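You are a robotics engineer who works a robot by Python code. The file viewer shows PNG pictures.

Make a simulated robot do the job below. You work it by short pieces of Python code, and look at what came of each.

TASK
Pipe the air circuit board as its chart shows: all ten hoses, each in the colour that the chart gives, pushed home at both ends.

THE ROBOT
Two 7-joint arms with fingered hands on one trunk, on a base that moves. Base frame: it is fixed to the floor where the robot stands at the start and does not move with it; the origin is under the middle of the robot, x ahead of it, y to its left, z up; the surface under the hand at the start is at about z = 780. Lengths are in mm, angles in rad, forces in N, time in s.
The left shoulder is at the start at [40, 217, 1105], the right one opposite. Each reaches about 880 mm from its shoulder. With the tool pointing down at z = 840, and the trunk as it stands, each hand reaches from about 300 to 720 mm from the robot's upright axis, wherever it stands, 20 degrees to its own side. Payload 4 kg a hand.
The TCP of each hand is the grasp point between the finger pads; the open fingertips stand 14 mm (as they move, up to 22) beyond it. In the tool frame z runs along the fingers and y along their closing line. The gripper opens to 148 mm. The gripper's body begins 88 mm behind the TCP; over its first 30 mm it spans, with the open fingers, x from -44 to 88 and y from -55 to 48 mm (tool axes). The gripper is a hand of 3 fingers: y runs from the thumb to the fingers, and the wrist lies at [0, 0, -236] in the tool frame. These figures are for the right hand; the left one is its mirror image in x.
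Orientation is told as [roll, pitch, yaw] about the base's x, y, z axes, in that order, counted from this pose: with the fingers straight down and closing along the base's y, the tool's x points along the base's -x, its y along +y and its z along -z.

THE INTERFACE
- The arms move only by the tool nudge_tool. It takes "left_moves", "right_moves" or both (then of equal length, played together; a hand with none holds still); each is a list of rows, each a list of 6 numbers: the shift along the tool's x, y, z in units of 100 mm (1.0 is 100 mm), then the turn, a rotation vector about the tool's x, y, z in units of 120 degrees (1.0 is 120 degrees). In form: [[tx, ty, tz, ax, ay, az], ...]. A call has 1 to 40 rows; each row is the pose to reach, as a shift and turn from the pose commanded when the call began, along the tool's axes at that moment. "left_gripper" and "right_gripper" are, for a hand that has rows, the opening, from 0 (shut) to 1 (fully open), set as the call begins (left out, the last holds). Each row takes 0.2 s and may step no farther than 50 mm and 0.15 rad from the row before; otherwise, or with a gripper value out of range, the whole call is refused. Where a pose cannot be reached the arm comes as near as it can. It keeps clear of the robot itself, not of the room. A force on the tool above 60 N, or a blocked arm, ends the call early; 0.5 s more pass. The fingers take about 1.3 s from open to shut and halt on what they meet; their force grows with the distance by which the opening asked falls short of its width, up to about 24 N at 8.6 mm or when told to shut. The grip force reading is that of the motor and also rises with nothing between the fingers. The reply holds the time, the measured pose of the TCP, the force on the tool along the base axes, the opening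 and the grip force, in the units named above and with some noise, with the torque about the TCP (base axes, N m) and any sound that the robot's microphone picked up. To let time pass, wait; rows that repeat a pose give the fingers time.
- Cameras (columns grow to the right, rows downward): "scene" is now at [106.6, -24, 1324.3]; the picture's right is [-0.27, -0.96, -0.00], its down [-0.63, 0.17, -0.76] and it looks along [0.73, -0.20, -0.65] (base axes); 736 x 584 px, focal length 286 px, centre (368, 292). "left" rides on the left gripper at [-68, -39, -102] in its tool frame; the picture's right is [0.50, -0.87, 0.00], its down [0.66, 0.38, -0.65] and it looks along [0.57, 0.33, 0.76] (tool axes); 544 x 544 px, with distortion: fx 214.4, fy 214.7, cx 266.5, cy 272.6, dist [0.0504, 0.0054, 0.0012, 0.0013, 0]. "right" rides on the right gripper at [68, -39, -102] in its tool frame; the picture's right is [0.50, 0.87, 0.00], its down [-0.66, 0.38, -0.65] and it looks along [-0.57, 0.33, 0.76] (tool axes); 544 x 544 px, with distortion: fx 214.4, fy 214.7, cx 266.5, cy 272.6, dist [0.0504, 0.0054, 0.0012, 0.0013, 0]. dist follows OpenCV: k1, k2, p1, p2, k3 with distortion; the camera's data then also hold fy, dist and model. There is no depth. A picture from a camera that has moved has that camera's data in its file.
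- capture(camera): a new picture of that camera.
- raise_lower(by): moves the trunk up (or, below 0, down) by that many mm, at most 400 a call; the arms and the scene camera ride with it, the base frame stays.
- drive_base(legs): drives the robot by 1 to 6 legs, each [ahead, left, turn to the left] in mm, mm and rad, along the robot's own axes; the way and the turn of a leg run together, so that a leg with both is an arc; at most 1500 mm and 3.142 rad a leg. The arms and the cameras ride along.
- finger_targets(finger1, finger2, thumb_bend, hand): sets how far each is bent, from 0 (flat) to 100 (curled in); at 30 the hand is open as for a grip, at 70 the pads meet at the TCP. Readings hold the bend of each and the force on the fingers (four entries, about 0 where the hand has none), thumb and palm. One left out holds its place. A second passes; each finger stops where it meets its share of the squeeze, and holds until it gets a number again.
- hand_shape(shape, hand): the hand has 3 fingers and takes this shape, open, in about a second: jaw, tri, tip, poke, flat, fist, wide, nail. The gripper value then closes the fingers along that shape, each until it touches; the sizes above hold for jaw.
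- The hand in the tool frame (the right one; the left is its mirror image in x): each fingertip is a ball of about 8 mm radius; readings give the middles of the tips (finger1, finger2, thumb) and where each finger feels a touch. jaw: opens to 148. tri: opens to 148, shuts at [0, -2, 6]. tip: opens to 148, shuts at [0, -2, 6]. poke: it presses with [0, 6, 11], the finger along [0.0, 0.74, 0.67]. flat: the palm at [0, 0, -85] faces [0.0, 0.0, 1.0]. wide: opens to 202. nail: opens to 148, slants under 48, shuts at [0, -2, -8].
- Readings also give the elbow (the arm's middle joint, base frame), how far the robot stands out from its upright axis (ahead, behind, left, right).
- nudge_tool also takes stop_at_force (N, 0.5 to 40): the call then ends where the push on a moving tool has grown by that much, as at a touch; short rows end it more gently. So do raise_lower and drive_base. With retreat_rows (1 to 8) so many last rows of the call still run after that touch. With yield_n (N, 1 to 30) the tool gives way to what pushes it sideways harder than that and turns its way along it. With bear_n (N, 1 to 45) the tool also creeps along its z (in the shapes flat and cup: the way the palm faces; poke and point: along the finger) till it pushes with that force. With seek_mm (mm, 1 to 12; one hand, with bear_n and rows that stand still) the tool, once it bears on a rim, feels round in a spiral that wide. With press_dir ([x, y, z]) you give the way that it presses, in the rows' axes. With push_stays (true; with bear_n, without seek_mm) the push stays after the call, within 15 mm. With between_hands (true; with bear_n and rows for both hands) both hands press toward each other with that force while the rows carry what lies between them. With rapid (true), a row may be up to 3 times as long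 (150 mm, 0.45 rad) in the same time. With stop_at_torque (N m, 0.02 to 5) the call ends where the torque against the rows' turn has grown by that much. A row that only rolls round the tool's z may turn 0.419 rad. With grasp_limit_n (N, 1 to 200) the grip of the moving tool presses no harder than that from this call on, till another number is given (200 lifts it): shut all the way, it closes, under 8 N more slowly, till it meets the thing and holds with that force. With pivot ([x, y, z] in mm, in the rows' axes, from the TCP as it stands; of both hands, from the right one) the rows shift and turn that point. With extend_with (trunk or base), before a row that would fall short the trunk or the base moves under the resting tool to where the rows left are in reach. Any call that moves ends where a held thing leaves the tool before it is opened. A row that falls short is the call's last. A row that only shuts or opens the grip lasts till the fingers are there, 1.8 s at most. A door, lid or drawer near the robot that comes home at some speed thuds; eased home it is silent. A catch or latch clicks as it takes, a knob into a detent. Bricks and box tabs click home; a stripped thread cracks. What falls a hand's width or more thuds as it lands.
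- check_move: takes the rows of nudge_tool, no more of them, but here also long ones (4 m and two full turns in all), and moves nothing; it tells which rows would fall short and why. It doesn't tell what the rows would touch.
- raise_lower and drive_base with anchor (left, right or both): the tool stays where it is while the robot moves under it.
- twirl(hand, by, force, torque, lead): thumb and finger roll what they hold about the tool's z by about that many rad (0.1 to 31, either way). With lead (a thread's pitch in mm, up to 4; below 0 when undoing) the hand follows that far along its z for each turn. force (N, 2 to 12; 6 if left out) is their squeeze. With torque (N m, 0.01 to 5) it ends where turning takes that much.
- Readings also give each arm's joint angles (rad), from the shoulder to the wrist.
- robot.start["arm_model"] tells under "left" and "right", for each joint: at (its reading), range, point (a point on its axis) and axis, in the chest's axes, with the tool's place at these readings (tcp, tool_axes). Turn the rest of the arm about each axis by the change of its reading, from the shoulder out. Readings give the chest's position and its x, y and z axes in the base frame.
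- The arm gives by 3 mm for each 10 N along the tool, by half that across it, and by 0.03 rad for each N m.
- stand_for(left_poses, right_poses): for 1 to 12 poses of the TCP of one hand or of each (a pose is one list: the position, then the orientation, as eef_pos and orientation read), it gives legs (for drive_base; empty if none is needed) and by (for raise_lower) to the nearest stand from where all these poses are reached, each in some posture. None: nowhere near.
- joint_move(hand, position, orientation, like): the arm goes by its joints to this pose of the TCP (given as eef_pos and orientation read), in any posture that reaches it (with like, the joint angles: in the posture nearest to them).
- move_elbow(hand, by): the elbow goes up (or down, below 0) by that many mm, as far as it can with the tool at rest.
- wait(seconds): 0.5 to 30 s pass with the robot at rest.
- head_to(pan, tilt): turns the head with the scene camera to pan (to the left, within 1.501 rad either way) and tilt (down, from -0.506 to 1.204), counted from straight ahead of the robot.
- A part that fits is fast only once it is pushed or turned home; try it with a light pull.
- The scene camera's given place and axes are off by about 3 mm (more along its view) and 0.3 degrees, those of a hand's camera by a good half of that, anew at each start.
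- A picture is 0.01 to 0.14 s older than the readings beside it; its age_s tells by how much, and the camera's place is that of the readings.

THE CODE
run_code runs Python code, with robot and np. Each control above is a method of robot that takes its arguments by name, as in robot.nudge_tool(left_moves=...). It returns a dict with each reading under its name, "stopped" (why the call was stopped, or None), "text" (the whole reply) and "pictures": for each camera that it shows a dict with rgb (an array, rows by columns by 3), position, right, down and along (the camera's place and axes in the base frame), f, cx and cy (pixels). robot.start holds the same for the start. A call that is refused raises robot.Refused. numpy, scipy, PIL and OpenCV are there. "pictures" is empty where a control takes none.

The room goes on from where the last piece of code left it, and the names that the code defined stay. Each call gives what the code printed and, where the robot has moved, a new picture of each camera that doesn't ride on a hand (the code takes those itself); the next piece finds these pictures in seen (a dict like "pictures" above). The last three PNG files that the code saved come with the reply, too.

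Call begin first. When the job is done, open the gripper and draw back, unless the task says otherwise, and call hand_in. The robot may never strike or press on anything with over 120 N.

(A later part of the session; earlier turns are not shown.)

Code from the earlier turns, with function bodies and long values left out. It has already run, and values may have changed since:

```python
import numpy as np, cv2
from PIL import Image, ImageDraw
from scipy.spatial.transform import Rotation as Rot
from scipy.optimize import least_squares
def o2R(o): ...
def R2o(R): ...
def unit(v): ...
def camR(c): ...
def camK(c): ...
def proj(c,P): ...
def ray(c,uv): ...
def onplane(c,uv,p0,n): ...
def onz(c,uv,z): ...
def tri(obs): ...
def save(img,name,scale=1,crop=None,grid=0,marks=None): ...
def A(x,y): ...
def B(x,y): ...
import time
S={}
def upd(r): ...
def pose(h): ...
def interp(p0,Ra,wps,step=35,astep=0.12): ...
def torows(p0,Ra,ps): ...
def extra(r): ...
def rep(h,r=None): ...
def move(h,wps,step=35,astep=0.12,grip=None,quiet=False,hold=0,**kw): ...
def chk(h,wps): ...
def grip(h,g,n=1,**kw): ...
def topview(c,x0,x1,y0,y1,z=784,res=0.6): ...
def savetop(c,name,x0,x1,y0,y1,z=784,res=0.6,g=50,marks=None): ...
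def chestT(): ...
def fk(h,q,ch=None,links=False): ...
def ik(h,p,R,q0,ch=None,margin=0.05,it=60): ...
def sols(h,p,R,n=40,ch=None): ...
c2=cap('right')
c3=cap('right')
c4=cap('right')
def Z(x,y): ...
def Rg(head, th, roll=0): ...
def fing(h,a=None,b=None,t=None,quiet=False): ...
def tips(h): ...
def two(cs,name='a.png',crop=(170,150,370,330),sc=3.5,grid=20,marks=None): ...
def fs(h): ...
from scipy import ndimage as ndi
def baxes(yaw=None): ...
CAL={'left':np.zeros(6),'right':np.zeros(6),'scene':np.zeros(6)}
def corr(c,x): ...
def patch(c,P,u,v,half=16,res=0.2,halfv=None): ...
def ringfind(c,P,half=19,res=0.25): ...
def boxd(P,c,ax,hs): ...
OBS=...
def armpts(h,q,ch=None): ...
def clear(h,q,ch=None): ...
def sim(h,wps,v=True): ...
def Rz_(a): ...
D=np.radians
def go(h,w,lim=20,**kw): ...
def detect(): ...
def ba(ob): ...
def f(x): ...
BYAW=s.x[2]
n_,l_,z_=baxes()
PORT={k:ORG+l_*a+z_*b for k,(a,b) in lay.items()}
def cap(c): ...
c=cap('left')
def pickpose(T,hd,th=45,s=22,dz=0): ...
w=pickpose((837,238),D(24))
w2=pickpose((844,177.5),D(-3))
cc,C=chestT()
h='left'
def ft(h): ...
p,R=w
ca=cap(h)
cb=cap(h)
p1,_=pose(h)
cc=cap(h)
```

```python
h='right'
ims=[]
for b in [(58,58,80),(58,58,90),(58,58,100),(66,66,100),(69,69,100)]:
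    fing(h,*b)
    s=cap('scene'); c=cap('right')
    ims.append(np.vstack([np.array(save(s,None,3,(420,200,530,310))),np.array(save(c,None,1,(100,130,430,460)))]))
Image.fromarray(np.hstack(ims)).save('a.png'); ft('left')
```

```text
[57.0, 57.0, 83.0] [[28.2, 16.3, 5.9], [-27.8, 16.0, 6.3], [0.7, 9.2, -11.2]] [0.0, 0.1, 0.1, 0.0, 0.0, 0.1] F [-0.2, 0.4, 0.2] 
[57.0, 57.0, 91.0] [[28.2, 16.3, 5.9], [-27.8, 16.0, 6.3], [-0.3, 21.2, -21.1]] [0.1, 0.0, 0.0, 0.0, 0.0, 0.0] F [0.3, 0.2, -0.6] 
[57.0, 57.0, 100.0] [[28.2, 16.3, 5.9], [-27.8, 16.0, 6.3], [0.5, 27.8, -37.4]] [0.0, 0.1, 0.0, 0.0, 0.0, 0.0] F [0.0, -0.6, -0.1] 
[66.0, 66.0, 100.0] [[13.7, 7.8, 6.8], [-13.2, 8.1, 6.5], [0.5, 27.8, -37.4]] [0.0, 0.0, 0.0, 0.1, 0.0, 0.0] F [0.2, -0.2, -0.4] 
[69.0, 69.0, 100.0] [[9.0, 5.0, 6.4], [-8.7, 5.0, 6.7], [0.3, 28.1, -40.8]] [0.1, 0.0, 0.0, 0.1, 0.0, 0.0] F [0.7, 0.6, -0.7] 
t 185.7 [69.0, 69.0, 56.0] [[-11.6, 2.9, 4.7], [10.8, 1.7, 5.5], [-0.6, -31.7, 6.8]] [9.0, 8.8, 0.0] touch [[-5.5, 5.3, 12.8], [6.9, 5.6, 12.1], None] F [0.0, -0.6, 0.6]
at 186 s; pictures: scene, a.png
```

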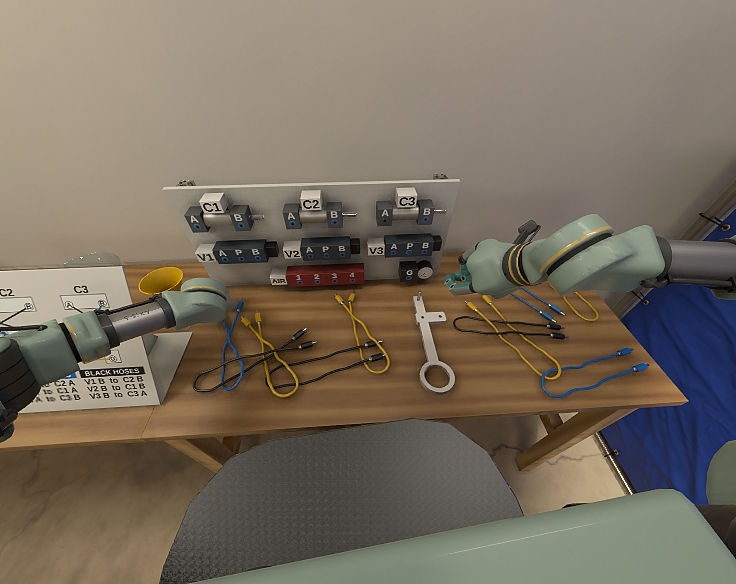

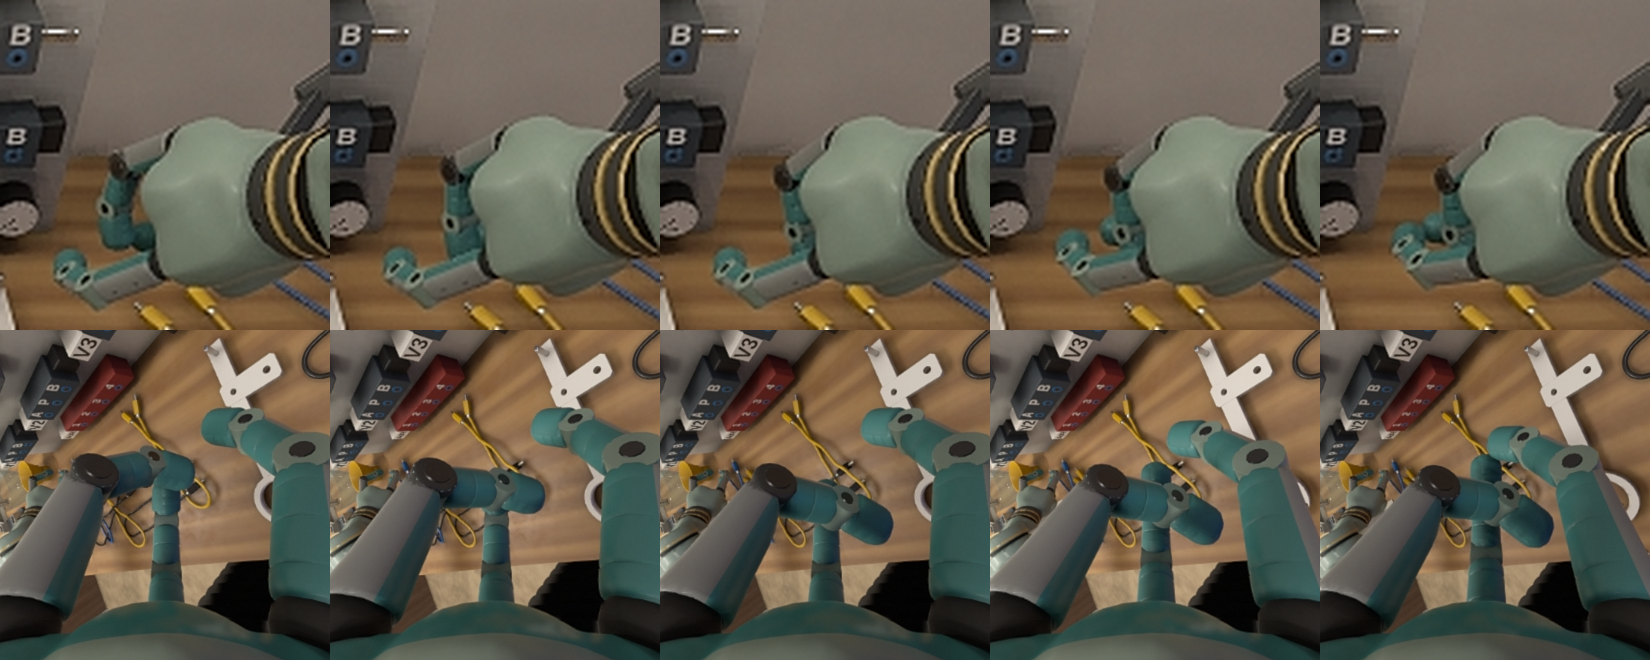

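```python
h='left'
p,R=pose(h)
r=go(h,(p+[-3,14,0],Rg(D(18),D(45)))); ft(h)
r=upd(robot.drive_base(legs=[[0,-30,0]],anchor='left')); rep(h,r); ft(h)
r=upd(robot.drive_base(legs=[[0,30,0]],anchor='left')); rep(h,r); ft(h)
two([cap(h)],crop=(200,190,340,310),sc=3.8)
```

```text
left p [804.5 239.4 813.4] o [-0.792, 0.005, 1.888] F [0.1, 0.3, -0.9] w 20.7 gf 9.1 | left joints allow a turn about the tool's z of: [2.269, -5.934]
t 186.4 [69.0, 69.0, 56.0] [[-11.6, 2.9, 4.7], [10.8, 1.7, 5.5], [-0.6, -31.7, 6.8]] [8.9, 8.9, 0.1] touch [[-5.9, 4.5, 12.0], [5.3, 4.6, 11.8], None] F [0.1, 0.3, -0.9]
left p [804.4 240.  812.9] o [-0.792, 0.005, 1.89] F [-0.2, -0.8, -0.8] w 20.6 gf 9.2 | 
t 188.6 [69.0, 69.0, 56.0] [[-11.6, 2.9, 4.7], [9.6, 2.5, 5.2], [-0.6, -31.7, 6.8]] [9.0, 9.3, 0.0] touch [[-5.7, 4.4, 12.2], [6.0, 4.9, 10.0], None] F [-0.2, -0.8, -0.8]
left p [804.3 240.3 813. ] o [-0.792, 0.005, 1.89] F [-0.2, -0.1, -0.6] w 20.6 gf 8.6 | 
t 190.6 [69.0, 69.0, 56.0] [[-11.6, 2.9, 4.7], [9.6, 2.5, 5.2], [-0.6, -31.7, 6.8]] [9.1, 9.2, 0.0] touch [[-6.2, 5.1, 11.8], [5.7, 5.4, 10.3], None] F [-0.2, -0.1, -0.6]
at 191 s; pictures: scene, a.png
```

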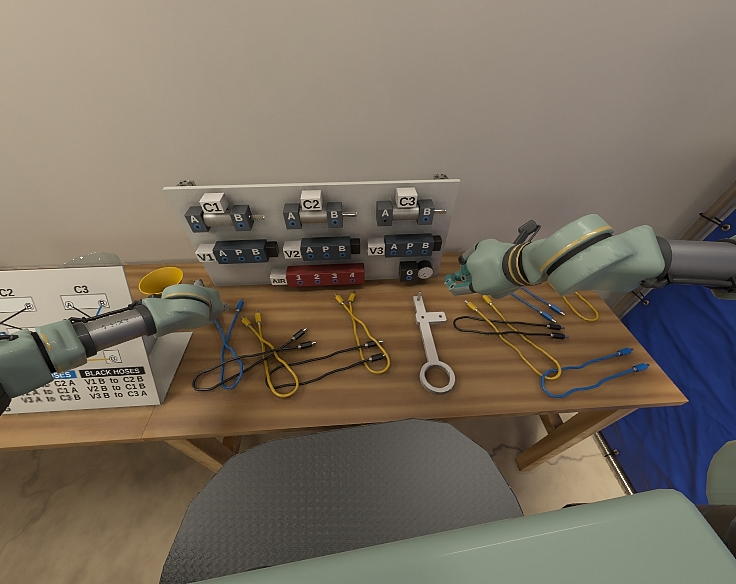

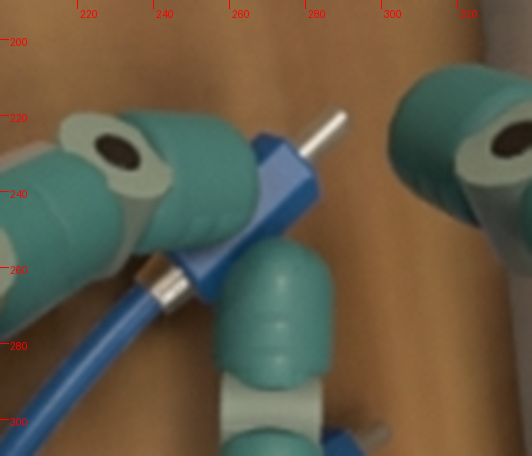

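```python
h='left'
p,R=pose(h)
r=move(h,(p+[0,0,-16],R),step=3,stop_at_force=2); ft(h)
fing(h,62,62,quiet=True)
p,R=pose(h)
r=go(h,[(p+[0,0,25],R),(p+[-12,-8,45],Rg(D(18),D(38)))])
fing(h,62,62,100,quiet=True); ft(h)
c=cap(h)
savetop(c,'a.png',770,870,160,280,z=786.5,res=0.2,g=10)
save(c,'b.png',2,(100,100,440,440))
```

```text
left p [804.8 239.4 800.2] o [-0.792, 0.006, 1.89] F [0.2, 0.8, 0.6] w 19.7 gf 9.4 | left joints allow a turn about the tool's z of: [2.269, -5.934] | stopped in row 6 (left hand): the force on the tool changed by as much as was asked; the commanded pose now lies on the row's line, as far along as the tool got
t 192.8 [70.0, 70.0, 56.0] [[-9.5, 1.3, 4.2], [9.9, 0.9, 5.1], [-0.6, -31.7, 6.8]] [9.1, 9.3, 0.0] touch [[-6.3, 2.7, 10.0], [5.7, 3.9, 10.0], None] F [0.2, 0.8, 0.6]
left p [804.5 238.8 815.7] o [-0.783, 0.006, 1.89] F [0.4, -0.6, -1.1] w 33.4 gf 0.1 | left joints allow a turn about the tool's z of: [2.269, -5.934] | stopped in row 3 (left hand): the held thing left the tool; the commanded pose is now the measured one
t 196.5 [62.0, 62.0, 100.0] [[-20.2, 12.3, 5.9], [19.8, 12.0, 6.5], [0.0, 27.1, -36.9]] [0.0, 0.0, 0.0] touch [[-14.7, 14.2, 15.1], [16.7, 14.3, 15.4], None] F [0.0, -0.5, -0.3]
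at 197 s; pictures: scene, a.png, b.png
```

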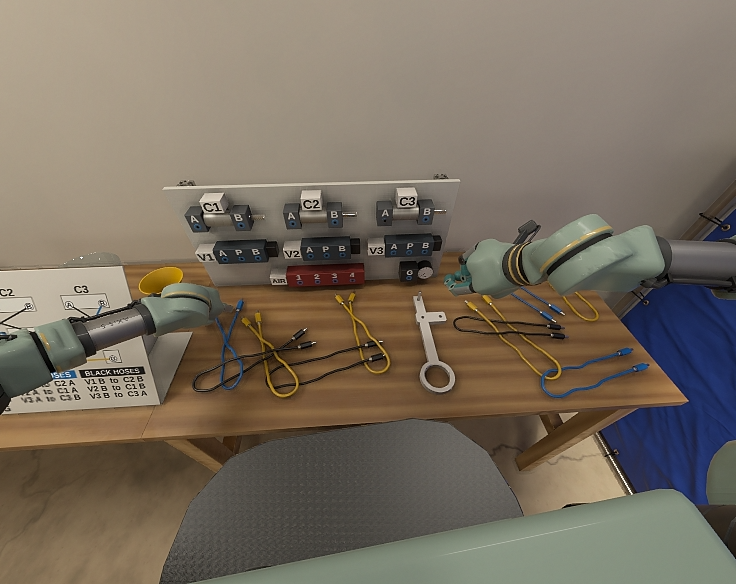

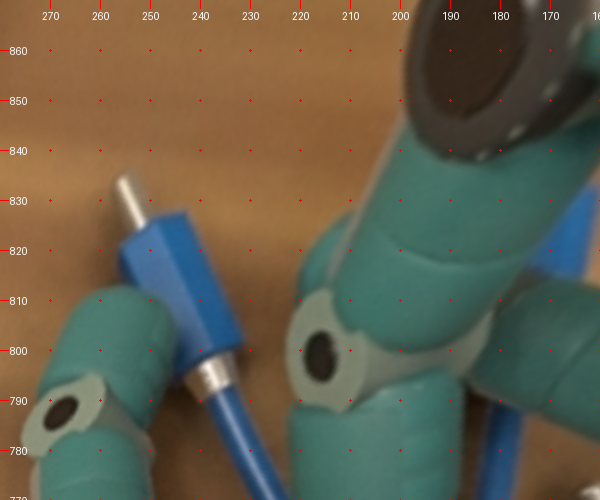

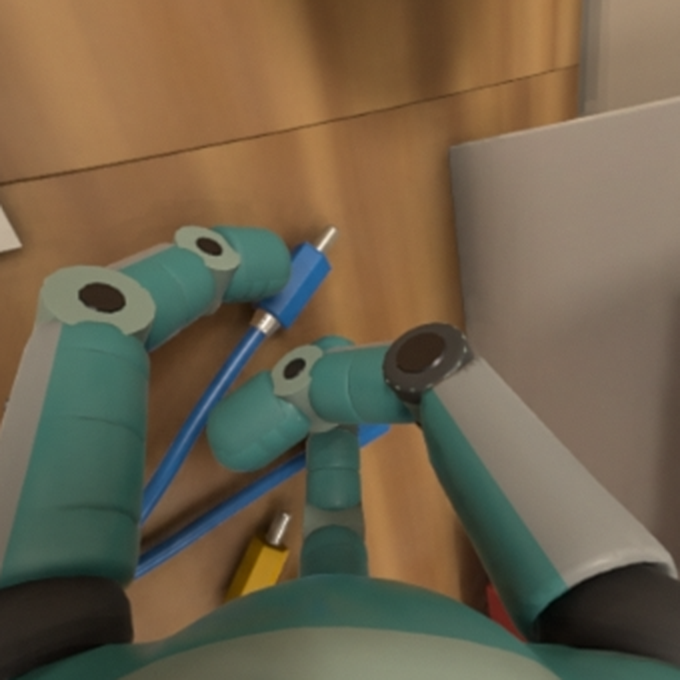

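```python
def upd(r):
    for k in ('left_touch','right_touch','left_mean force','right_mean force'): S.pop(k,None)
    S.update({k:v for k,v in r.items() if k not in('pictures',)}); return r
lib6=r'''
DIM=dict(R=8.08,L=30.,rt=3.,Lt=12.,rf=5.,Lf=6.)
def pframe(yaw,pitch,roll): return Rot.from_euler('ZYX',[yaw,-pitch,roll]).as_matrix()   # x = towards tip, pitch>0 nose up
def inside(X,d,e=0.25):
    r=np.hypot(X[...,1],X[...,2]); a=np.arctan2(X[...,2],X[...,1])
    hx=r*np.cos((a%(np.pi/3))-np.pi/6)
    x=X[...,0]
    return ((x<-e)&(x>-d['L']+e)&(hx<d['R']*0.866-e))|((x>-e)&(x<d['Lt']-e)&(r<d['rt']-e))|((x<-d['L']+e)&(x>-d['L']-d['Lf']+e)&(r<d['rf']-e))|((x<-d['L']-d['Lf']+e)&(x>-d['L']-30)&(r<3))
def medges(o,d):
    # o: camera in plug frame -> points, tangents, weights
    P=[];T=[];W=[]; R,L=d['R'],d['L']
    V=[np.array([0,R*np.cos(k*np.pi/3),R*np.sin(k*np.pi/3)]) for k in range(7)]; ex=np.array([1.,0,0])
    fr=[(unit(V[k]+V[k+1])@(o-V[k]))>0 for k in range(6)]
    for k in range(6):
        w=1. if fr[k]!=fr[k-1] else 0.5
        for t in np.linspace(2,L-2,12): P.append(V[k]-t*ex);T.append(ex);W.append(w*(fr[k] or fr[k-1]))
        for x,f in ((0,o[0]>0),(-L,o[0]<-L)):
            for t in (0.2,0.4,0.6,0.8): P.append(V[k]+(V[k+1]-V[k])*t+x*ex);T.append(unit(V[k+1]-V[k]));W.append(1. if f!=fr[k] else (0.6 if f else 0))
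    a0=np.arctan2(o[2],o[1]); rho=np.hypot(o[1],o[2])
    for r,xa,xb,n,xe in ((d['rt'],1,d['Lt']-1,7,d['Lt']),(d['rf'],-L-1,-L-d['Lf']+1,3,-L-d['Lf'])):
        da=np.arccos(min(r/rho,1))
        for s in (1,-1):
            for x in np.linspace(xa,xb,n): P.append([x,r*np.cos(a0+s*da),r*np.sin(a0+s*da)]);T.append(ex);W.append(0.7)
        facing=(o[0]-xe)*np.sign(xe)>0
        for a in np.linspace(-1.1,1.1,7):
            b=a0+a+(np.pi if (facing and xe>0) else 0)
            P.append([xe,r*np.cos(b),r*np.sin(b)]);T.append([0,-np.sin(b),np.cos(b)]);W.append(1.)
    return np.array(P,float),np.array(T,float),np.array(W,float)
def visible(P,o,d):
    u=o-P; u/=np.linalg.norm(u,axis=1)[:,None]
    return ~inside(P[:,None]+u[:,None]*np.arange(0.5,40,0.7)[None,:,None],d).any(1)
def tealmask(rgb):
    hsv=cv2.cvtColor(cv2.GaussianBlur(np.asarray(rgb).astype(np.uint8),(0,0),0.8),cv2.COLOR_RGB2HSV)
    m=(hsv[...,0]>55)&(hsv[...,0]<98)&(hsv[...,1]>70)&(hsv[...,2]>25)
    m=ndi.binary_opening(m,iterations=2)
    return ndi.binary_dilation(m,iterations=2)
def prep(c):
    if '_im' not in c:
        c['_im']=np.sqrt(np.asarray(c['rgb']).astype(np.float32)+4)*16; c['_m']=tealmask(c['rgb'])
    return c
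def edgesearch(c,x,d,rng_):
    F=pframe(*x[3:6]); o=F.T@(np.array(c['position'])-x[:3])
    P,T,W=medges(o,d); W=W*visible(P,o,d)
    uv=proj(c,P@F.T+x[:3]); t=proj(c,(P+0.3*T)@F.T+x[:3])-uv
    t/=np.linalg.norm(t,axis=1)[:,None]+1e-9; n=np.stack([-t[:,1],t[:,0]],1)
    H,Wd=c['_m'].shape
    ok=(uv[:,0]>6)&(uv[:,1]>6)&(uv[:,0]<Wd-7)&(uv[:,1]<H-7); W=W*ok
    iu=np.clip(np.round(uv).astype(int),0,[Wd-1,H-1]); W=W*~c['_m'][iu[:,1],iu[:,0]]
    s=np.arange(-rng_-0.75,rng_+0.76,0.25); pr=0
    for k in (-0.8,0,0.8):
        g=(uv[:,None]+n[:,None]*s[None,:,None]+t[:,None]*k).astype(np.float32)
        pr=pr+cv2.remap(c['_im'],g[...,0],g[...,1],cv2.INTER_CUBIC)/3
    G=np.linalg.norm(pr[:,6:]-pr[:,:-6],axis=-1); s=s[3:-3]
    Gs=np.sqrt(G)*np.exp(-0.5*(s/(rng_*0.9))**2)
    pk=np.zeros_like(G,bool); pk[:,1:-1]=(G[:,1:-1]>=G[:,2:])&(G[:,1:-1]>=G[:,:-2])
    j=(Gs*pk).argmax(1); ii=np.arange(len(j)); g=G[ii,j]*pk[ii,j]
    g0=G[:,len(s)//2]
    score=float((W*np.minimum(g0,30)).sum()/(W.sum()+15)/30)
    return o,uv+n*s[j][:,None],n,W*np.clip(g/25,0,1),score
def plugfit(cs,x0,prior=None,d=None,rngs=(4,3,2,1.5,1.5),free=()):
    d=dict(d or DIM); x=np.r_[np.array(x0,float)[:6],[d[k] for k in free]]
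    for c in cs: prep(c)
    for rg in rngs:
        d.update(zip(free,x[6:]))
        ob=[edgesearch(c,x,d,rg) for c in cs]
        Ps=[medges(o[0],d)[0] for o in ob]
        def res(x):
            F=pframe(*x[3:6]); out=[]; dd=dict(d); dd.update(zip(free,x[6:]))
            for c,(o,uv,n,w,_),P in zip(cs,ob,Ps):
                if free: P=medges(o,dd)[0]
                out.append(((proj(c,P@F.T+x[:3])-uv)*n).sum(1)*np.sqrt(w))
            out=np.concatenate(out); fsc=max(0.4,rg*0.3)
            out=np.sign(out)*fsc*np.sqrt(np.log1p((out/fsc)**2))
            return np.r_[out,prior(x) if prior else [],(x[:3]-x0[:3])/30,(x[3:6]-x0[3:6])/1.]
        x=least_squares(res,x,x_scale=np.r_[1,1,1,.03,.03,.1,[1]*len(free)],max_nfev=12).x
    d.update(zip(free,x[6:]))
    return x,np.mean([edgesearch(c,x,d,1.5)[4] for c in cs])
def bestfit(cs,x0,prior=None,rolls=(0,0.35,0.7),shifts=((0,0,0),),**kw):
    out=[]
    for r in rolls:
        for sh in shifts:
            x=np.array(x0,float); x[5]+=r; x[:3]+=pframe(*x[3:5],0)@np.array(sh,float); out.append(plugfit(cs,x,prior,**kw))
    return max(out,key=lambda o:o[1])
def overlay(c,x,half=48,sc=5,marks=None,cen=None):
    F=pframe(*x[3:6]); o=F.T@(np.array(c['position'])-x[:3]); P,T,W=medges(o,DIM); W=W*visible(P,o,DIM)
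    u=proj(c,x[:3]-F[:,0]*10 if cen is None else cen); x0,y0=int(u[0]-half),int(u[1]-half)
    im=save(c,None,sc,(x0,y0,x0+2*half,y0+2*half),marks=None if marks is None else proj(c,marks)); dr=ImageDraw.Draw(im)
    for (a,b) in (proj(c,P[W>0]@F.T+x[:3])-[x0-.5,y0-.5])*sc: dr.ellipse([a-1,b-1,a+1,b+1],fill=(255,0,0))
    return np.array(im)
def showfit(cs,x,name='a.png',**kw): Image.fromarray(np.hstack([overlay(c,x,**kw) for c in cs])).save(name)
'''
open('lib6.py','w').write(lib6); exec(lib6)
cc=[corr(k,CAL['right']) for k in (c2,c3,c4)]
x0=np.r_[np.array([798.8,-42.4,786.5])-11.5*np.array([.787,.616,0]),D(38),0,0]
t0=time.time()
for k in cc:
    x,s=bestfit([k],x0,prior=lambda x:[(x[2]-786.5)/.3,x[4]/.01]); print(x[:3],np.degrees(x[3:6]),s)
    x,s=plugfit([k],x,prior=lambda x:[(x[2]-786.5)/.1,x[4]/.005],free=('R','L','rt','Lt','rf','Lf'),rngs=(2,1.5,1.5)); print(x[6:],s)
print(time.time()-t0)
x,s=bestfit(cc,x0); print(x[:3],np.degrees(x[3:6]),s)
showfit(cc,x)
```

```text
[788.34 -49.66 786.46] [38.38  0.03 75.92] 0.7094158998609313
[ 7.82 30.12  1.52 13.72  4.47  5.76] 0.7580864915566912
[789.25 -48.27 786.43] [38.21 -0.17 17.06] 0.6379714028368394
[ 8.07 29.07  3.02 12.81  4.46  5.5 ] 0.6739383993137117
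[788.75 -50.82 786.4 ] [36.74 -0.15 18.83] 0.5927982757980294
[ 7.84 28.45  2.97 12.48  4.35  6.22] 0.6624823162704226
4.551167249679565
[788.36 -49.45 787.48] [38.24 -1.09 17.05] 0.5871142309972969
at 197 s; pictures: a.png
```

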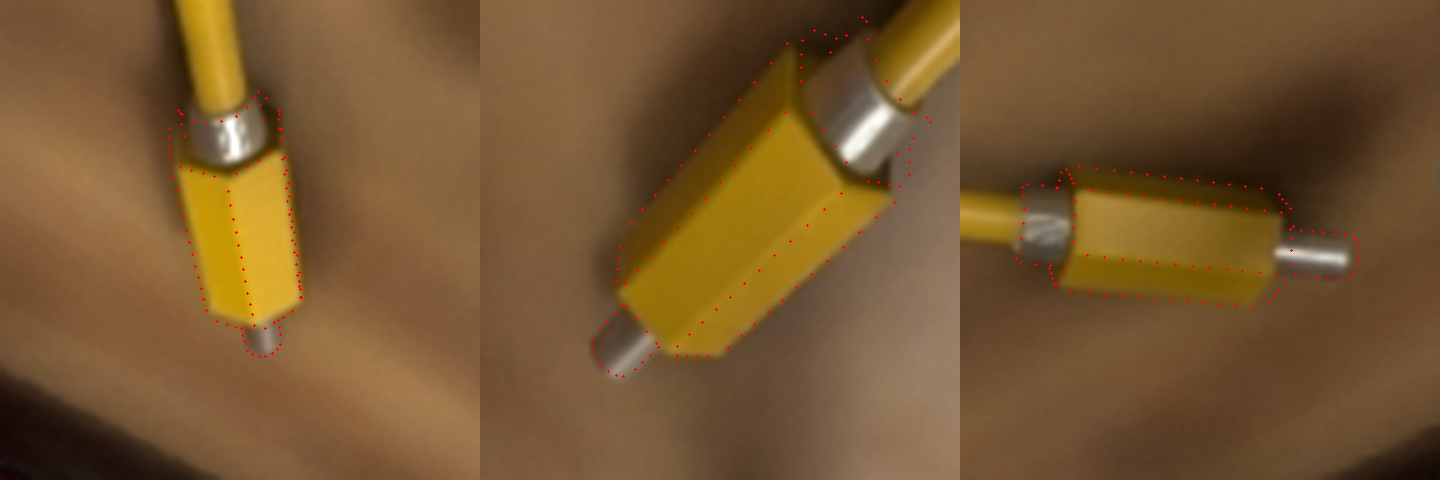

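```python
DIM.update(R=7.95,L=29.2,rf=4.5)
lib7=r'''
def mv(h,w,**kw):
    r=move(h,w,quiet=True,**kw)
    if r['stopped'] and 'held thing' in r['text'] and S[h+'_gripper_force']<1: r=move(h,w,quiet=True,**kw)
    return r
def tablefit(cs,xy,hd,z=787.2,sh=((0,0,0),(3,0,0),(-3,0,0),(0,3,0),(0,-3,0)),sz=.5,sp=.02):
    # xy: centre of the hex body
    x0=np.r_[xy[0]+15*np.cos(hd),xy[1]+15*np.sin(hd),z,hd,0,0]
    x,s=bestfit(cs,x0,prior=lambda x:[(x[2]-z)/sz,x[4]/sp],shifts=sh,rolls=(0,0.5))
    print('plug',x[:3],np.degrees(x[3:6]),round(s,2)); return x
def touchdown(h,dz,step=3,f=2.5):
    p,R=pose(h); p0,Ra=p,R
    r=upd(robot.nudge_tool(**{h+'_moves':torows(p,R,interp(p,R,[(p+[0,0,-dz],R)],step))},stop_at_force=f))
    if r['stopped'] and 'held thing' in r['text'] and S[h+'_gripper_force']<1: return touchdown(h,dz-(p[2]-pose(h)[0][2]),step,f)
    return r
def gpose(x,th=38,s=22,roll=0,dz=0):
    hd=x[3]; d=np.array([np.cos(hd),np.sin(hd),0]); R=Rg(hd,np.radians(th),roll); G=np.r_[x[:2],787.5+dz]-s*d
    return G-R@np.array([0,8.5,6.]),R
def pick(h,x,th=38,s=22,op=62,sq=74,lift=12,roll=0):
    p,R=gpose(x,th,s,roll)
    fing(h,op,op,100,quiet=True)
    mv(h,(np.r_[p[:2],max(p[2]+20,min(pose(h)[0][2],p[2]+40))],R)); mv(h,(p+[0,0,12],R))
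    mv(h,(p+[0,0,7],R))
    touchdown(h,12); print('z1',tips(h)[:2,2],S.get(h+'_touch'))
    fing(h,64,64,quiet=True)
    touchdown(h,5,step=2,f=2); print('z2',tips(h)[:2,2],S.get(h+'_touch'))
    fing(h,sq,sq,quiet=True); fing(h,sq,sq,quiet=True); ft(h)
    p,R=pose(h); r=move(h,(p+[0,0,lift],R),step=6,quiet=True); ft(h)
def inhand(h,th=38,s=22,cs=None,x0=None):
    # fit held plug; returns world pose vector
    c=cap(h); p,R=pose(h); tp=np.array(S[h+'_fingertips'])[:2].mean(0)
    tc=S.get(h+'_touch'); mid=tp+[0,1.5,1]
    if x0 is None:
        d=R@np.array([0,-np.cos(np.radians(th)),np.sin(np.radians(th))])
        x0=np.r_[p+R@mid+s*d,np.arctan2(d[1],d[0]),np.arcsin(d[2]),0]
    def prior(x):
        F=pframe(*x[3:6]); a=R.T@F[:,0]; o=R.T@(x[:3]-p); t=(mid-o)@a; q=o+t*a
        return [(q[0]-tp[0])/0.25,a[0]/0.025]
    x,sc=bestfit([c]+(cs or []),x0,prior,shifts=((0,0,0),(3,0,0),(-3,0,0),(0,0,3),(0,0,-3)),rolls=(0,0.5))
    F=pframe(*x[3:6]); a=R.T@F[:,0]; o=R.T@(x[:3]-p); t=(tp-o)@a
    H[h]=(o,a)
    print('inhand o',o,'lean',round(np.degrees(np.arctan2(a[2],-a[1])),1),'yaw',round(np.degrees(np.arcsin(a[0])),1),'s',round(-t,1),'axis-tips',o+t*a-tp,'roll',round(np.degrees(x[5])%60),'score',round(sc,2))
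    return c,x
H={}
'''
open('lib7.py','w').write(lib7); exec(lib7)
h='left'
x=tablefit([c],(812,243.5),D(25)); i1=overlay(c,x)
print(sim(h,gpose(x)))
pick(h,x)
c,xh=inhand(h)
Image.fromarray(np.hstack([i1,overlay(c,xh)])).save('a.png')
```

```text
plug [823.22 249.21 787.11] [21.46 -0.11 57.57] 0.64
sim q [ 1.23  0.71 -1.66  1.4   0.98 -1.2  -1.38] err [0.04 0.  ] {'board': 78, 'chart': 38, 'table': 59, 'arm': 303}
(array([ 1.23,  0.71, -1.66,  1.4 ,  0.98, -1.2 , -1.38]), (np.float64(0.04199967321522031), np.float64(4.647757979016879e-05)), {'board': 78, 'chart': 38, 'table': 59, 'arm': 303})
z1 [790.96 790.58] [[-16.0, 16.5, 15.4], [16.2, 17.2, 15.2], None]
z2 [790.53 790.57] [[-13.4, 14.5, 15.4], [12.8, 14.1, 14.5], None]
t 206.7 [68.0, 68.0, 100.0] [[-11.8, 3.4, 5.9], [12.2, 3.1, 6.0], [0.5, 28.1, -40.2]] [7.2, 7.3, 0.0] touch [[-7.1, 5.0, 7.9], [8.3, 3.6, 7.3], None] F [0.4, 0.4, 0.6]
t 207.7 [68.0, 68.0, 100.0] [[-11.8, 3.4, 5.9], [12.2, 3.1, 6.0], [0.5, 28.1, -40.2]] [7.2, 7.3, 0.0] touch [[-7.1, 3.5, 8.4], [7.3, 3.6, 7.2], None] F [0.0, 0.3, -0.6]
inhand o [ -0.45 -12.09  26.13] lean 36.5 yaw -1.4 s 24.3 axis-tips [-0.05  4.22  5.7 ] roll 19 score 0.69
at 208 s; pictures: scene, a.png
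```

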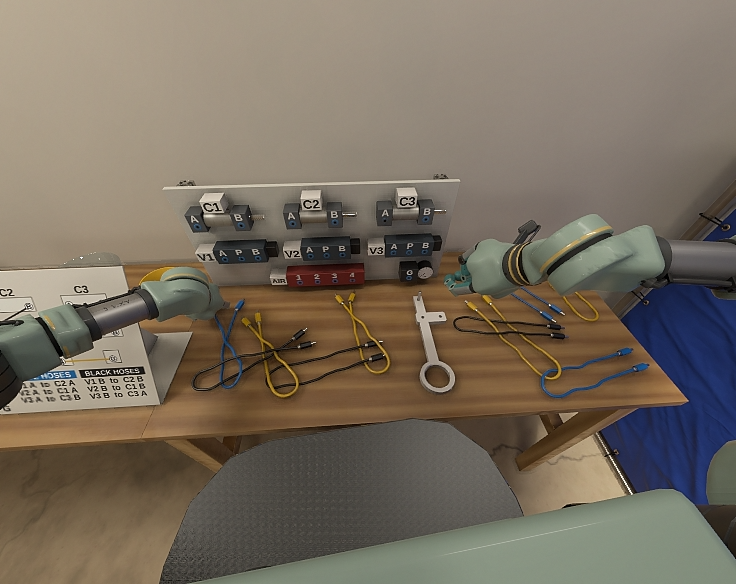

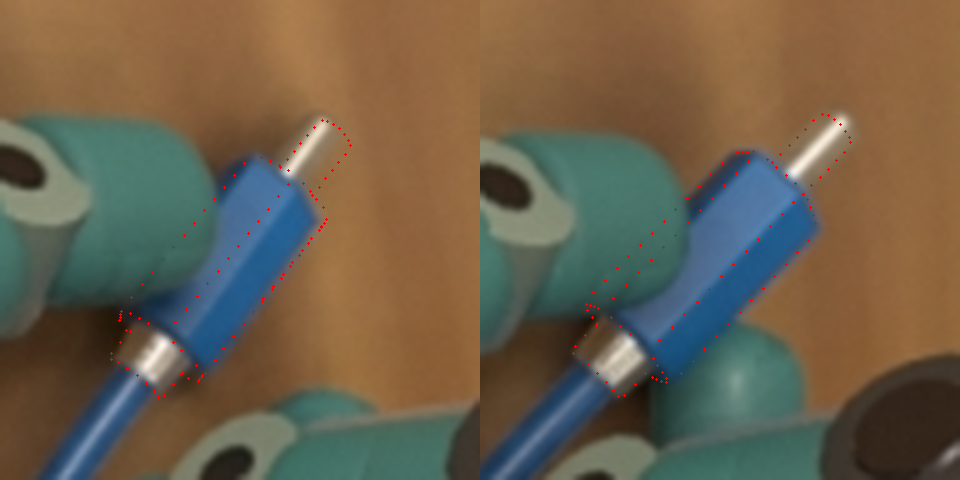

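```python
lib8=r'''
def inspose(h,port,gap,th=None,roll=0,off=(0,0)):
    # pose with plug tip 'gap' mm before the face (gap=-12: home)
    o,a=H[h]; lean=np.arctan2(a[2],-a[1]); R=Rg(BYAW,lean,roll)
    v=R@a; ax=np.cross(v,n_); R=Rot.from_rotvec(ax).as_matrix()@R
    P=(PORT[port] if isinstance(port,str) else port)+l_*off[0]+z_*off[1]
    return P-n_*(gap+DIM['Lt'])-R@o,R
def obspose(h,target,zdir,camdir,dist=150,k=0.25):
    z=unit(zdir); cdir=unit(np.array(camdir,float)-z*(z@camdir)); sx=1 if h=='right' else -1
    ct=unit([sx*68,-39,0]); Mt=np.array([ct,np.cross([0,0,1],ct),[0,0,1]]).T; Mw=np.array([cdir,np.cross(z,cdir),z]).T
    R=Mw@Mt.T; cam=np.array(target)-dist*unit(z-k*cdir)
    return cam-R@np.array([sx*68,-39,-102.]),R
'''
open('lib8.py','w').write(lib8); exec(lib8)
h='left'; p,R=pose(h); w=inspose(h,'V1A',20)
r=go(h,[(p+[-15,-10,50],R),(w[0]-n_*15,w[1]),w],step=20); ft(h)
c,xh=inhand(h)
upd(robot.hand_shape(shape='fist',hand='right'))
tg=PORT['V1A']-n_*35
wo=obspose('right',tg,[0.45,1,-0.05],[0.6,0,1],dist=170,k=0.15); print(wo[0],R2o(wo[1]))
wps=[([650,-150,1000],Rg(0.8,D(60))),(wo[0]+[-20,-60,20],wo[1]),wo]
sim('right',wps); print(chk('right',wps))
save(c,'a.png',3,(170,110,420,330))
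```

```text
NOT MOVED {'board': 62, 'chart': 11, 'table': 98, 'arm': 303} [0.29 0.  ]
t 207.7 [68.0, 68.0, 100.0] [[-11.8, 3.4, 5.9], [12.2, 3.1, 6.0], [0.5, 28.1, -40.2]] [7.2, 7.3, 0.0] touch [[-7.1, 3.5, 8.4], [7.3, 3.6, 7.2], None] F [0.0, 0.3, -0.6]
inhand o [ -0.46 -12.1   26.08] lean 36.5 yaw -1.4 s 24.3 axis-tips [-0.06  4.2   5.68] roll 19 score 0.69
[778.26 129.73 872.01] [-1.52  0.55  2.75]
sim q [ 0.89 -0.09 -1.14  0.71 -0.52  0.52 -2.71] err [0.24 0.  ] {'board': 57, 'chart': 234, 'table': 43, 'arm': 97}
every row is in reach
right fingertips at the last pose, as now bent (base frame): [[753.0, 118.0, 872.0], [764.0, 91.0, 898.0], [779.0, 82.0, 842.0]]
at 209 s; pictures: scene, a.png
```

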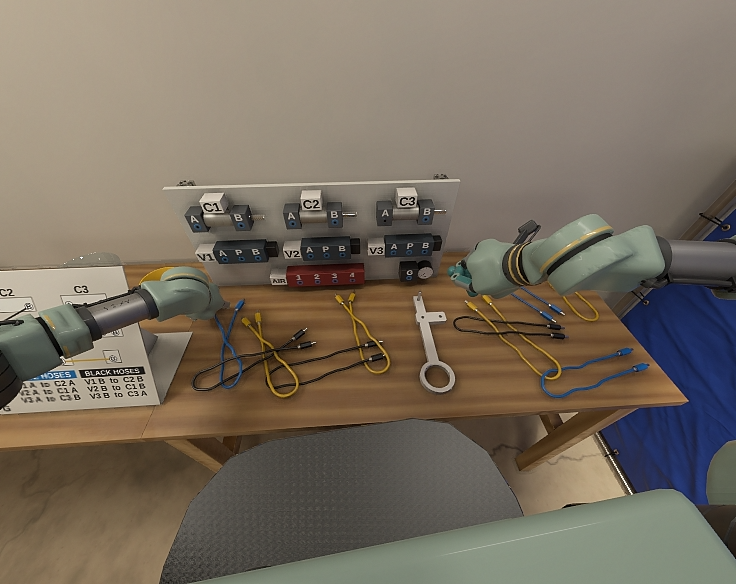

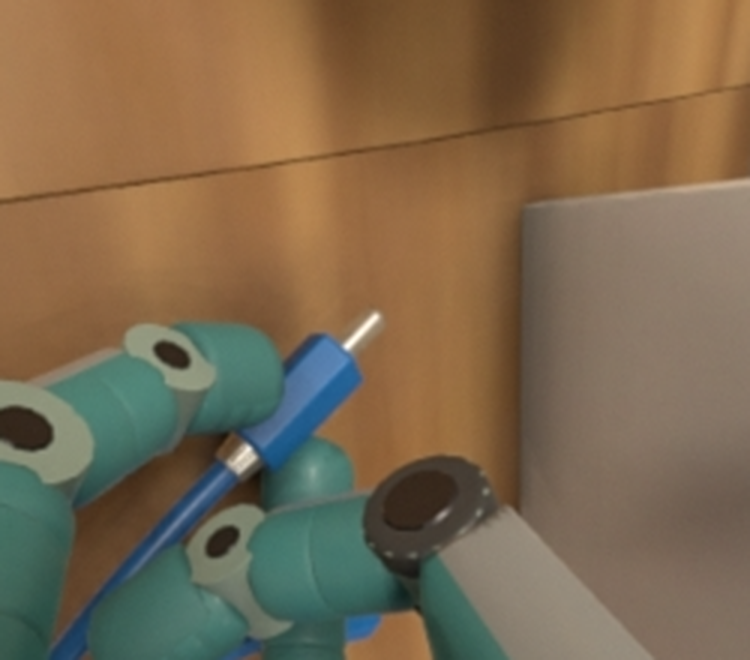

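```python
h='left'; p,R=pose(h); w=inspose(h,'V1A',20)
for ww in [(p+[-15,-10,50],R),(w[0]-n_*15,w[1]),w]:
    q,e,a=ik(h,ww[0],ww[1],S['left_joint angles']); A_=armpts(h,q); dd=boxd(A_[:,:3],*OBS['chart'])-A_[:,3]; print(dd.argmin(),dd.min(),A_[dd.argmin()],q)
print(S['left_elbow'])
wl=[(p+[0,-25,15],R),(w[0]*[1,1,0]+[0,0,870],w[1]),w]
sim(h,wl)
```

```text
26 13.13781905770724 [731.95 284.95 975.74  24.  ] [ 1.32  0.77 -1.62  1.59  1.11 -1.4  -1.32]
26 18.87975618582437 [ 767.3   259.87 1044.56   24.  ] [ 1.47  0.85 -1.64  1.67  1.32 -1.16 -1.93]
26 31.58814727109396 [ 782.23  258.62 1044.57   24.  ] [ 1.48  0.82 -1.64  1.6   1.34 -1.14 -1.98]
[456.1, 350.0, 1090.3]
sim q [ 1.48  0.82 -1.64  1.6   1.34 -1.14 -1.98] err [0.02 0.  ] {'board': 62, 'chart': 32, 'table': 88, 'arm': 303}
at 209 s; pictures: none, as the robot has not moved
```

```python
r=go(h,wl,step=20); ft(h)
c,xh=inhand(h)
wo=obspose('right',tg,[0.3,1,-0.15],[0.6,0,1],dist=175,k=0.15)
wps=[([650,-150,1000],Rg(0.8,D(60))),(wo[0]+[-20,-60,20],wo[1]),wo]
sim('right',wps)
r=go('right',wps); upd(robot.wait(seconds=0.5))
co=cap('right'); c=cap('left')
Image.fromarray(np.hstack([overlay(c,xh,70,4,[PORT['V1A']]),overlay(co,xh,70,4,[PORT['V1A']])])).save('a.png')
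```

```text
left p [805.4 183.8 929. ] o [-0.637, 0.002, 1.46] F [0.2, 0.1, 0.7] w 36.7 gf 5.6 | left joints allow a turn about the tool's z of: [1.047, -5.061]
t 211.9 [69.0, 68.0, 100.0] [[-8.7, 4.4, 5.0], [11.2, 3.3, 5.9], [0.5, 28.1, -40.2]] [5.6, 5.5, 0.0] touch [[-4.7, 7.3, 12.4], [8.3, 5.9, 13.8], None] F [0.2, 0.1, 0.7]
inhand o [ 1.36 -9.8  23.  ] lean 42.8 yaw 0.3 s 21.9 axis-tips [0.   2.44 2.63] roll 44 score 0.47
sim q [ 1.1  -0.04 -1.55  0.64 -0.19  0.66 -2.71] err [0.26 0.  ] {'board': 33, 'chart': 252, 'table': 71, 'arm': 130}
right p [783.1 115.8 880.8] o [-1.398, 0.527, 2.933] F [-0.4, -0.2, 0.1] w 0.0 gf 0.0 | right joints allow a turn about the tool's z of: [6.283, -0.349] | heard: thud
at 219 s; pictures: scene, a.png
```

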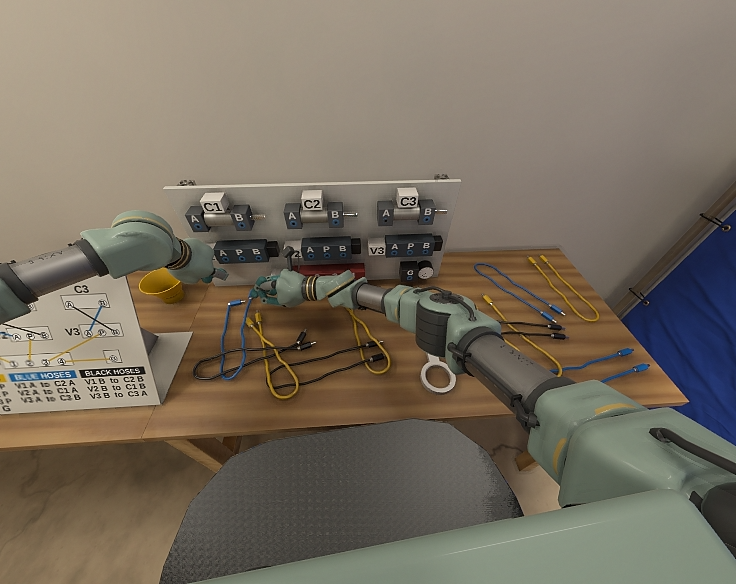

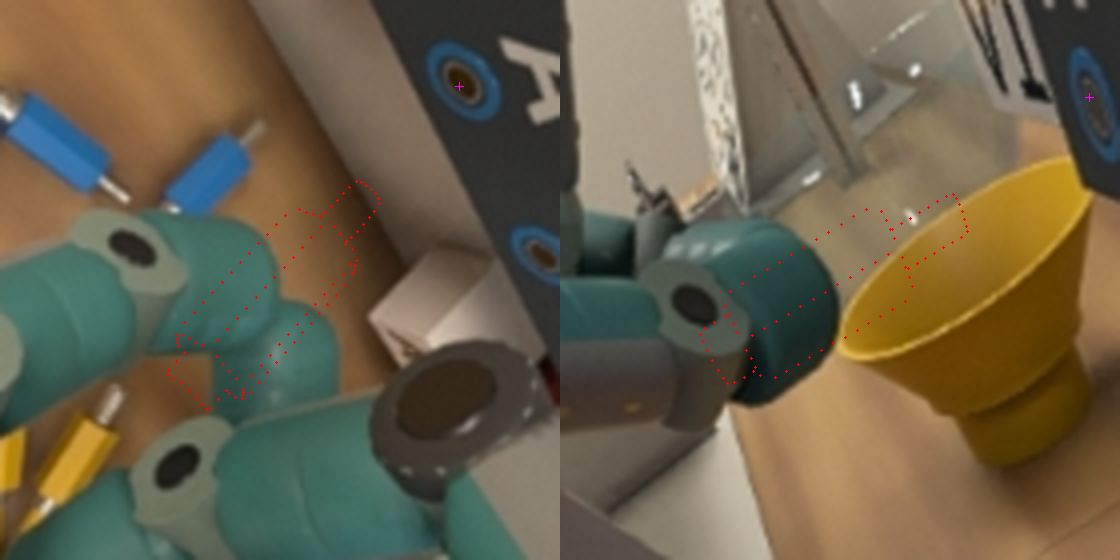

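```python
wps=[(wo[0]+[-40,-100,50],wo[1]),([650,-150,1000],Rg(0.8,D(60))),([640,-250,1000],Rg(0.3,D(45)))]
r=go('right',wps)
upd(robot.hand_shape(shape='tip',hand='left')); upd(robot.hand_shape(shape='tip',hand='right'))
r=go('left',([740,90,900],Rg(-0.2,D(35))),grip=0.8)
c=cap('left')
savetop(c,'a.png',560,880,-100,300,z=786.5,res=0.4,g=20)
```

```text
right p [ 640.4 -251.9  998.2] o [-0.791, -0.001, 1.874] F [0.9, 0.0, 0.0] w 0.0 gf 0.1 | right joints allow a turn about the tool's z of: [4.538, -2.094]
left p [740.1  88.1 900.6] o [-0.618, 0.003, 1.376] F [-0.3, 0.0, -0.5] w 111.7 gf 0.1 | left joints allow a turn about the tool's z of: [1.745, -4.887]
at 228 s; pictures: scene, a.png
```

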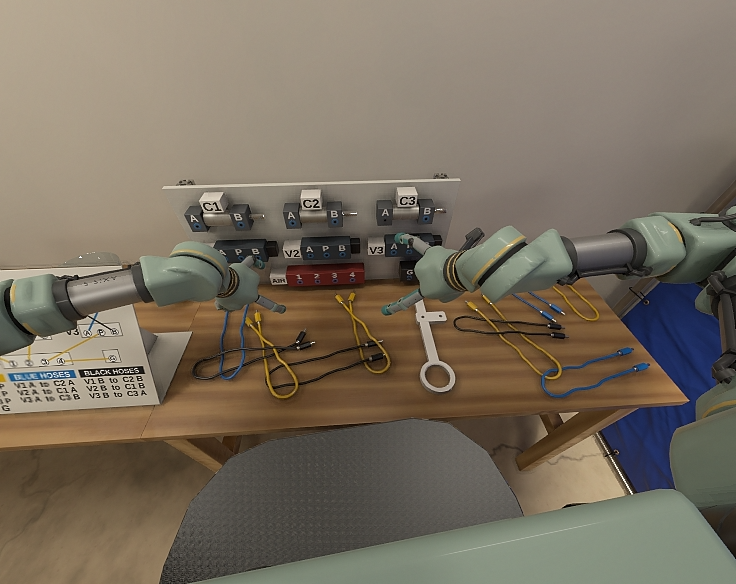

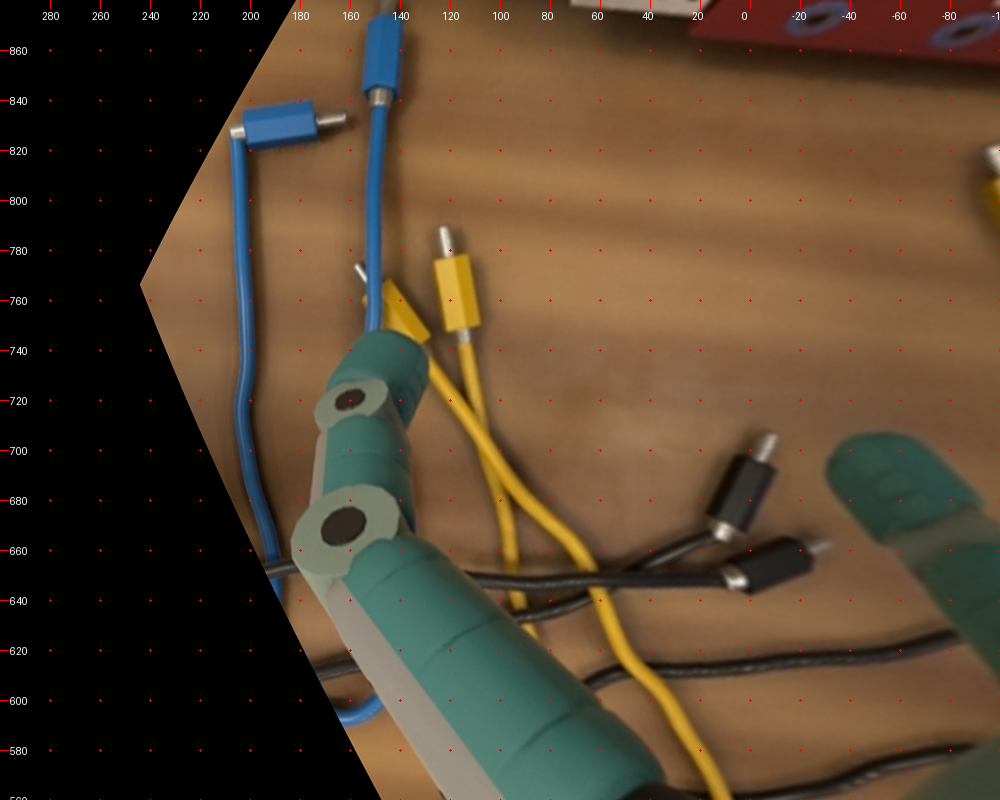

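```python
x=tablefit([c],(683,3.5),D(-30)); i1=overlay(c,x)
r=go('left',[([700,130,1000],Rg(-0.2,D(35))),([620,170,1130],Rg(-0.2,D(45)))])
h='right'
upd(robot.hand_shape(shape='nail',hand=h))
def npose(x,s=14.5,flip=False,z=800):
    hd=x[3]; d=np.array([np.cos(hd),np.sin(hd),0]); R=o2R([0,0,hd+(np.pi if flip else 0)])
    return np.r_[x[:2],z]-s*d-R@np.array([0,-4.5,0]),R
p,R=npose(x,13)
r=go(h,[([660,-100,950],o2R([0,-0.3,0.3])),(p+[0,0,20],R)],grip=0.17); ft(h)
c=cap(h); x=tablefit([c],x[:2]-15*np.array([np.cos(x[3]),np.sin(x[3])]),x[3])
p,R=npose(x,13,z=797); mv(h,(p,R))
r=touchdown(h,25); print(tips(h)); ft(h)
c2_=cap(h)
Image.fromarray(np.hstack([i1,overlay(c,x),overlay(c2_,x)])).save('a.png')
```

```text
plug [696.65  -2.18 787.16] [-26.39   0.05  50.81] 0.71
left p [ 620.7  170.6 1129.5] o [-0.781, -0.005, 1.369] F [-0.4, -0.1, 0.0] w 117.6 gf 0.0 | left joints allow a turn about the tool's z of: [1.396, -4.538]
right p [686.2   7.7 818.9] o [-0.001, 0.003, -0.464] F [0.1, 0.1, 0.1] w 24.3 gf 0.1 | right joints allow a turn about the tool's z of: [2.967, -3.491]
t 236.2 [69.0, 68.0, 57.0] [[16.7, 9.8, -7.6], [-17.4, 9.9, -8.2], [-0.3, -20.5, -7.3]] [0.1, 0.0, 0.1] touch None F [0.1, 0.1, 0.1]
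plug [697.91  -3.31 787.08] [-26.57   0.05  27.12] 0.65
[[678.78  22.73 787.44]
 [709.32   7.56 787.94]
 [680.55 -11.93 787.62]]
t 239.3 [69.0, 69.0, 56.0] [[16.7, 9.8, -7.6], [-17.4, 9.9, -8.2], [-0.4, -20.4, -7.8]] [0.0, 0.0, 0.1] touch None F [0.4, -0.7, -0.3]
at 240 s; pictures: scene, a.png
```

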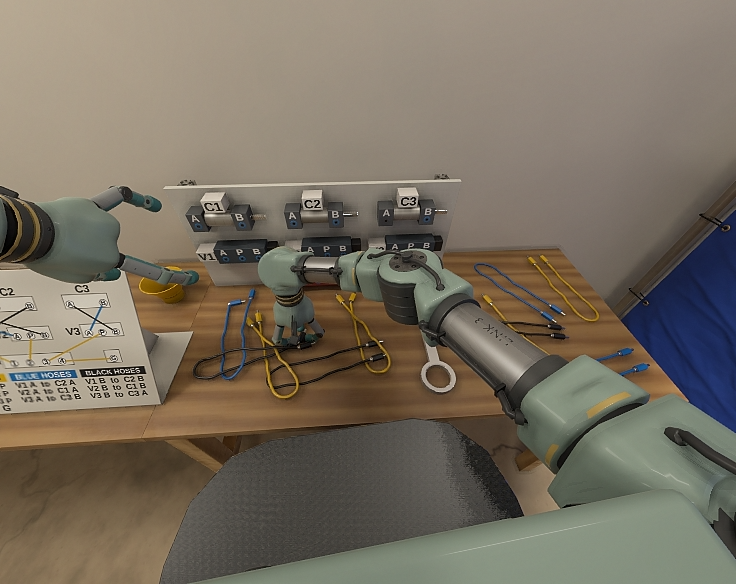

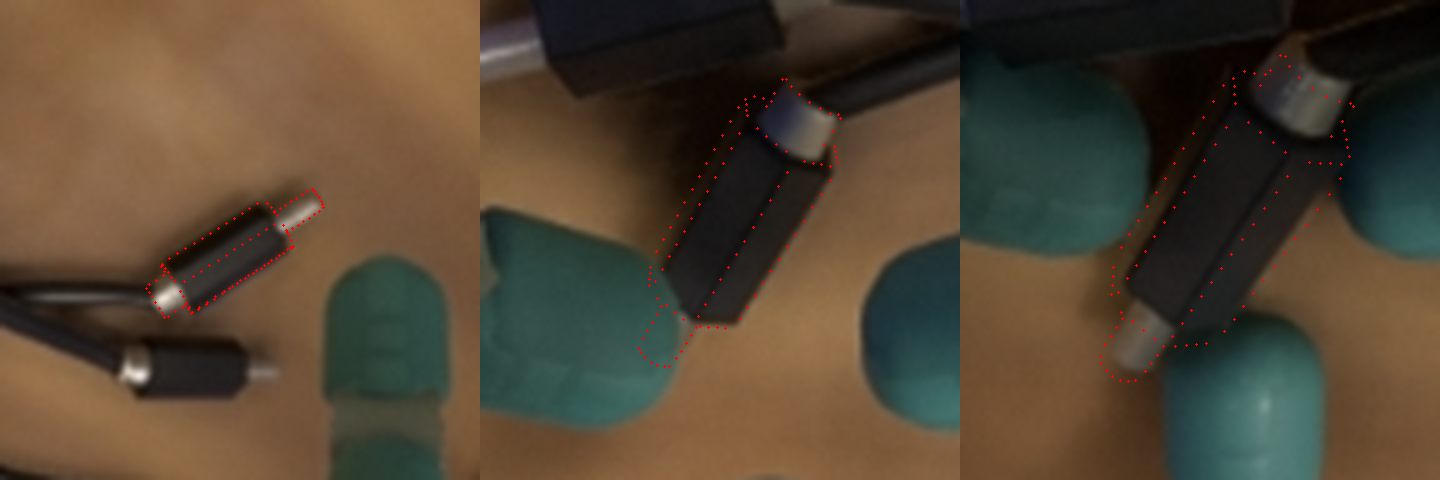

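```python
r=grip(h,0,n=8,bear_n=3,grasp_limit_n=5); rep(h,r); ft(h); print(tips(h))
ca=cap(h)
p,R=pose(h); r=move(h,(p+[0,0,16],R),step=8); ft(h)
r=grip(h,0,n=4,grasp_limit_n=200); ft(h)
cb=cap(h)
two([ca,cb],crop=(200,190,340,320),sc=4)
```

```text
right p [688.9   6.7 779.5] o [-0.002, 0.003, -0.464] F [-0.3, -0.5, 2.6] w 16.7 gf 5.0 | right joints allow a turn about the tool's z of: [2.967, -3.316]
t 242.6 [72.0, 73.0, 58.0] [[13.2, 8.5, -9.2], [-11.5, 7.2, -8.2], [-0.6, -18.2, -8.0]] [3.5, 2.9, 0.0] touch [[12.0, 2.5, -6.5], [-9.6, 1.5, -8.2], [0.0, -13.0, -6.0]] F [-0.3, -0.5, 2.6]
[[680.93  20.21 788.72]
 [702.44   8.   787.65]
 [681.32  -9.84 787.53]]
right p [688.4   5.2 793.6] o [0.001, 0.003, -0.466] F [0.1, 0.4, -0.6] w 15.9 gf 5.2 | right joints allow a turn about the tool's z of: [2.967, -3.316]
t 243.5 [72.0, 73.0, 58.0] [[13.2, 7.3, -8.5], [-10.7, 6.2, -9.4], [0.3, -17.0, -8.2]] [2.7, 1.8, 0.0] touch [[10.8, 0.3, -2.9], [-9.8, 0.3, -5.0], [1.6, -11.6, -6.1]] F [0.1, 0.4, -0.6]
t 245.2 [74.0, 75.0, 58.0] [[8.2, 7.1, -10.5], [-7.3, 5.0, -10.1], [-0.6, -16.2, -8.0]] [14.6, 13.2, 0.1] touch [[6.3, 1.7, -3.7], [-3.6, 1.3, -3.6], [1.6, -12.6, -5.5]] F [-0.1, 0.3, -0.7]
at 245 s; pictures: scene, a.png
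```

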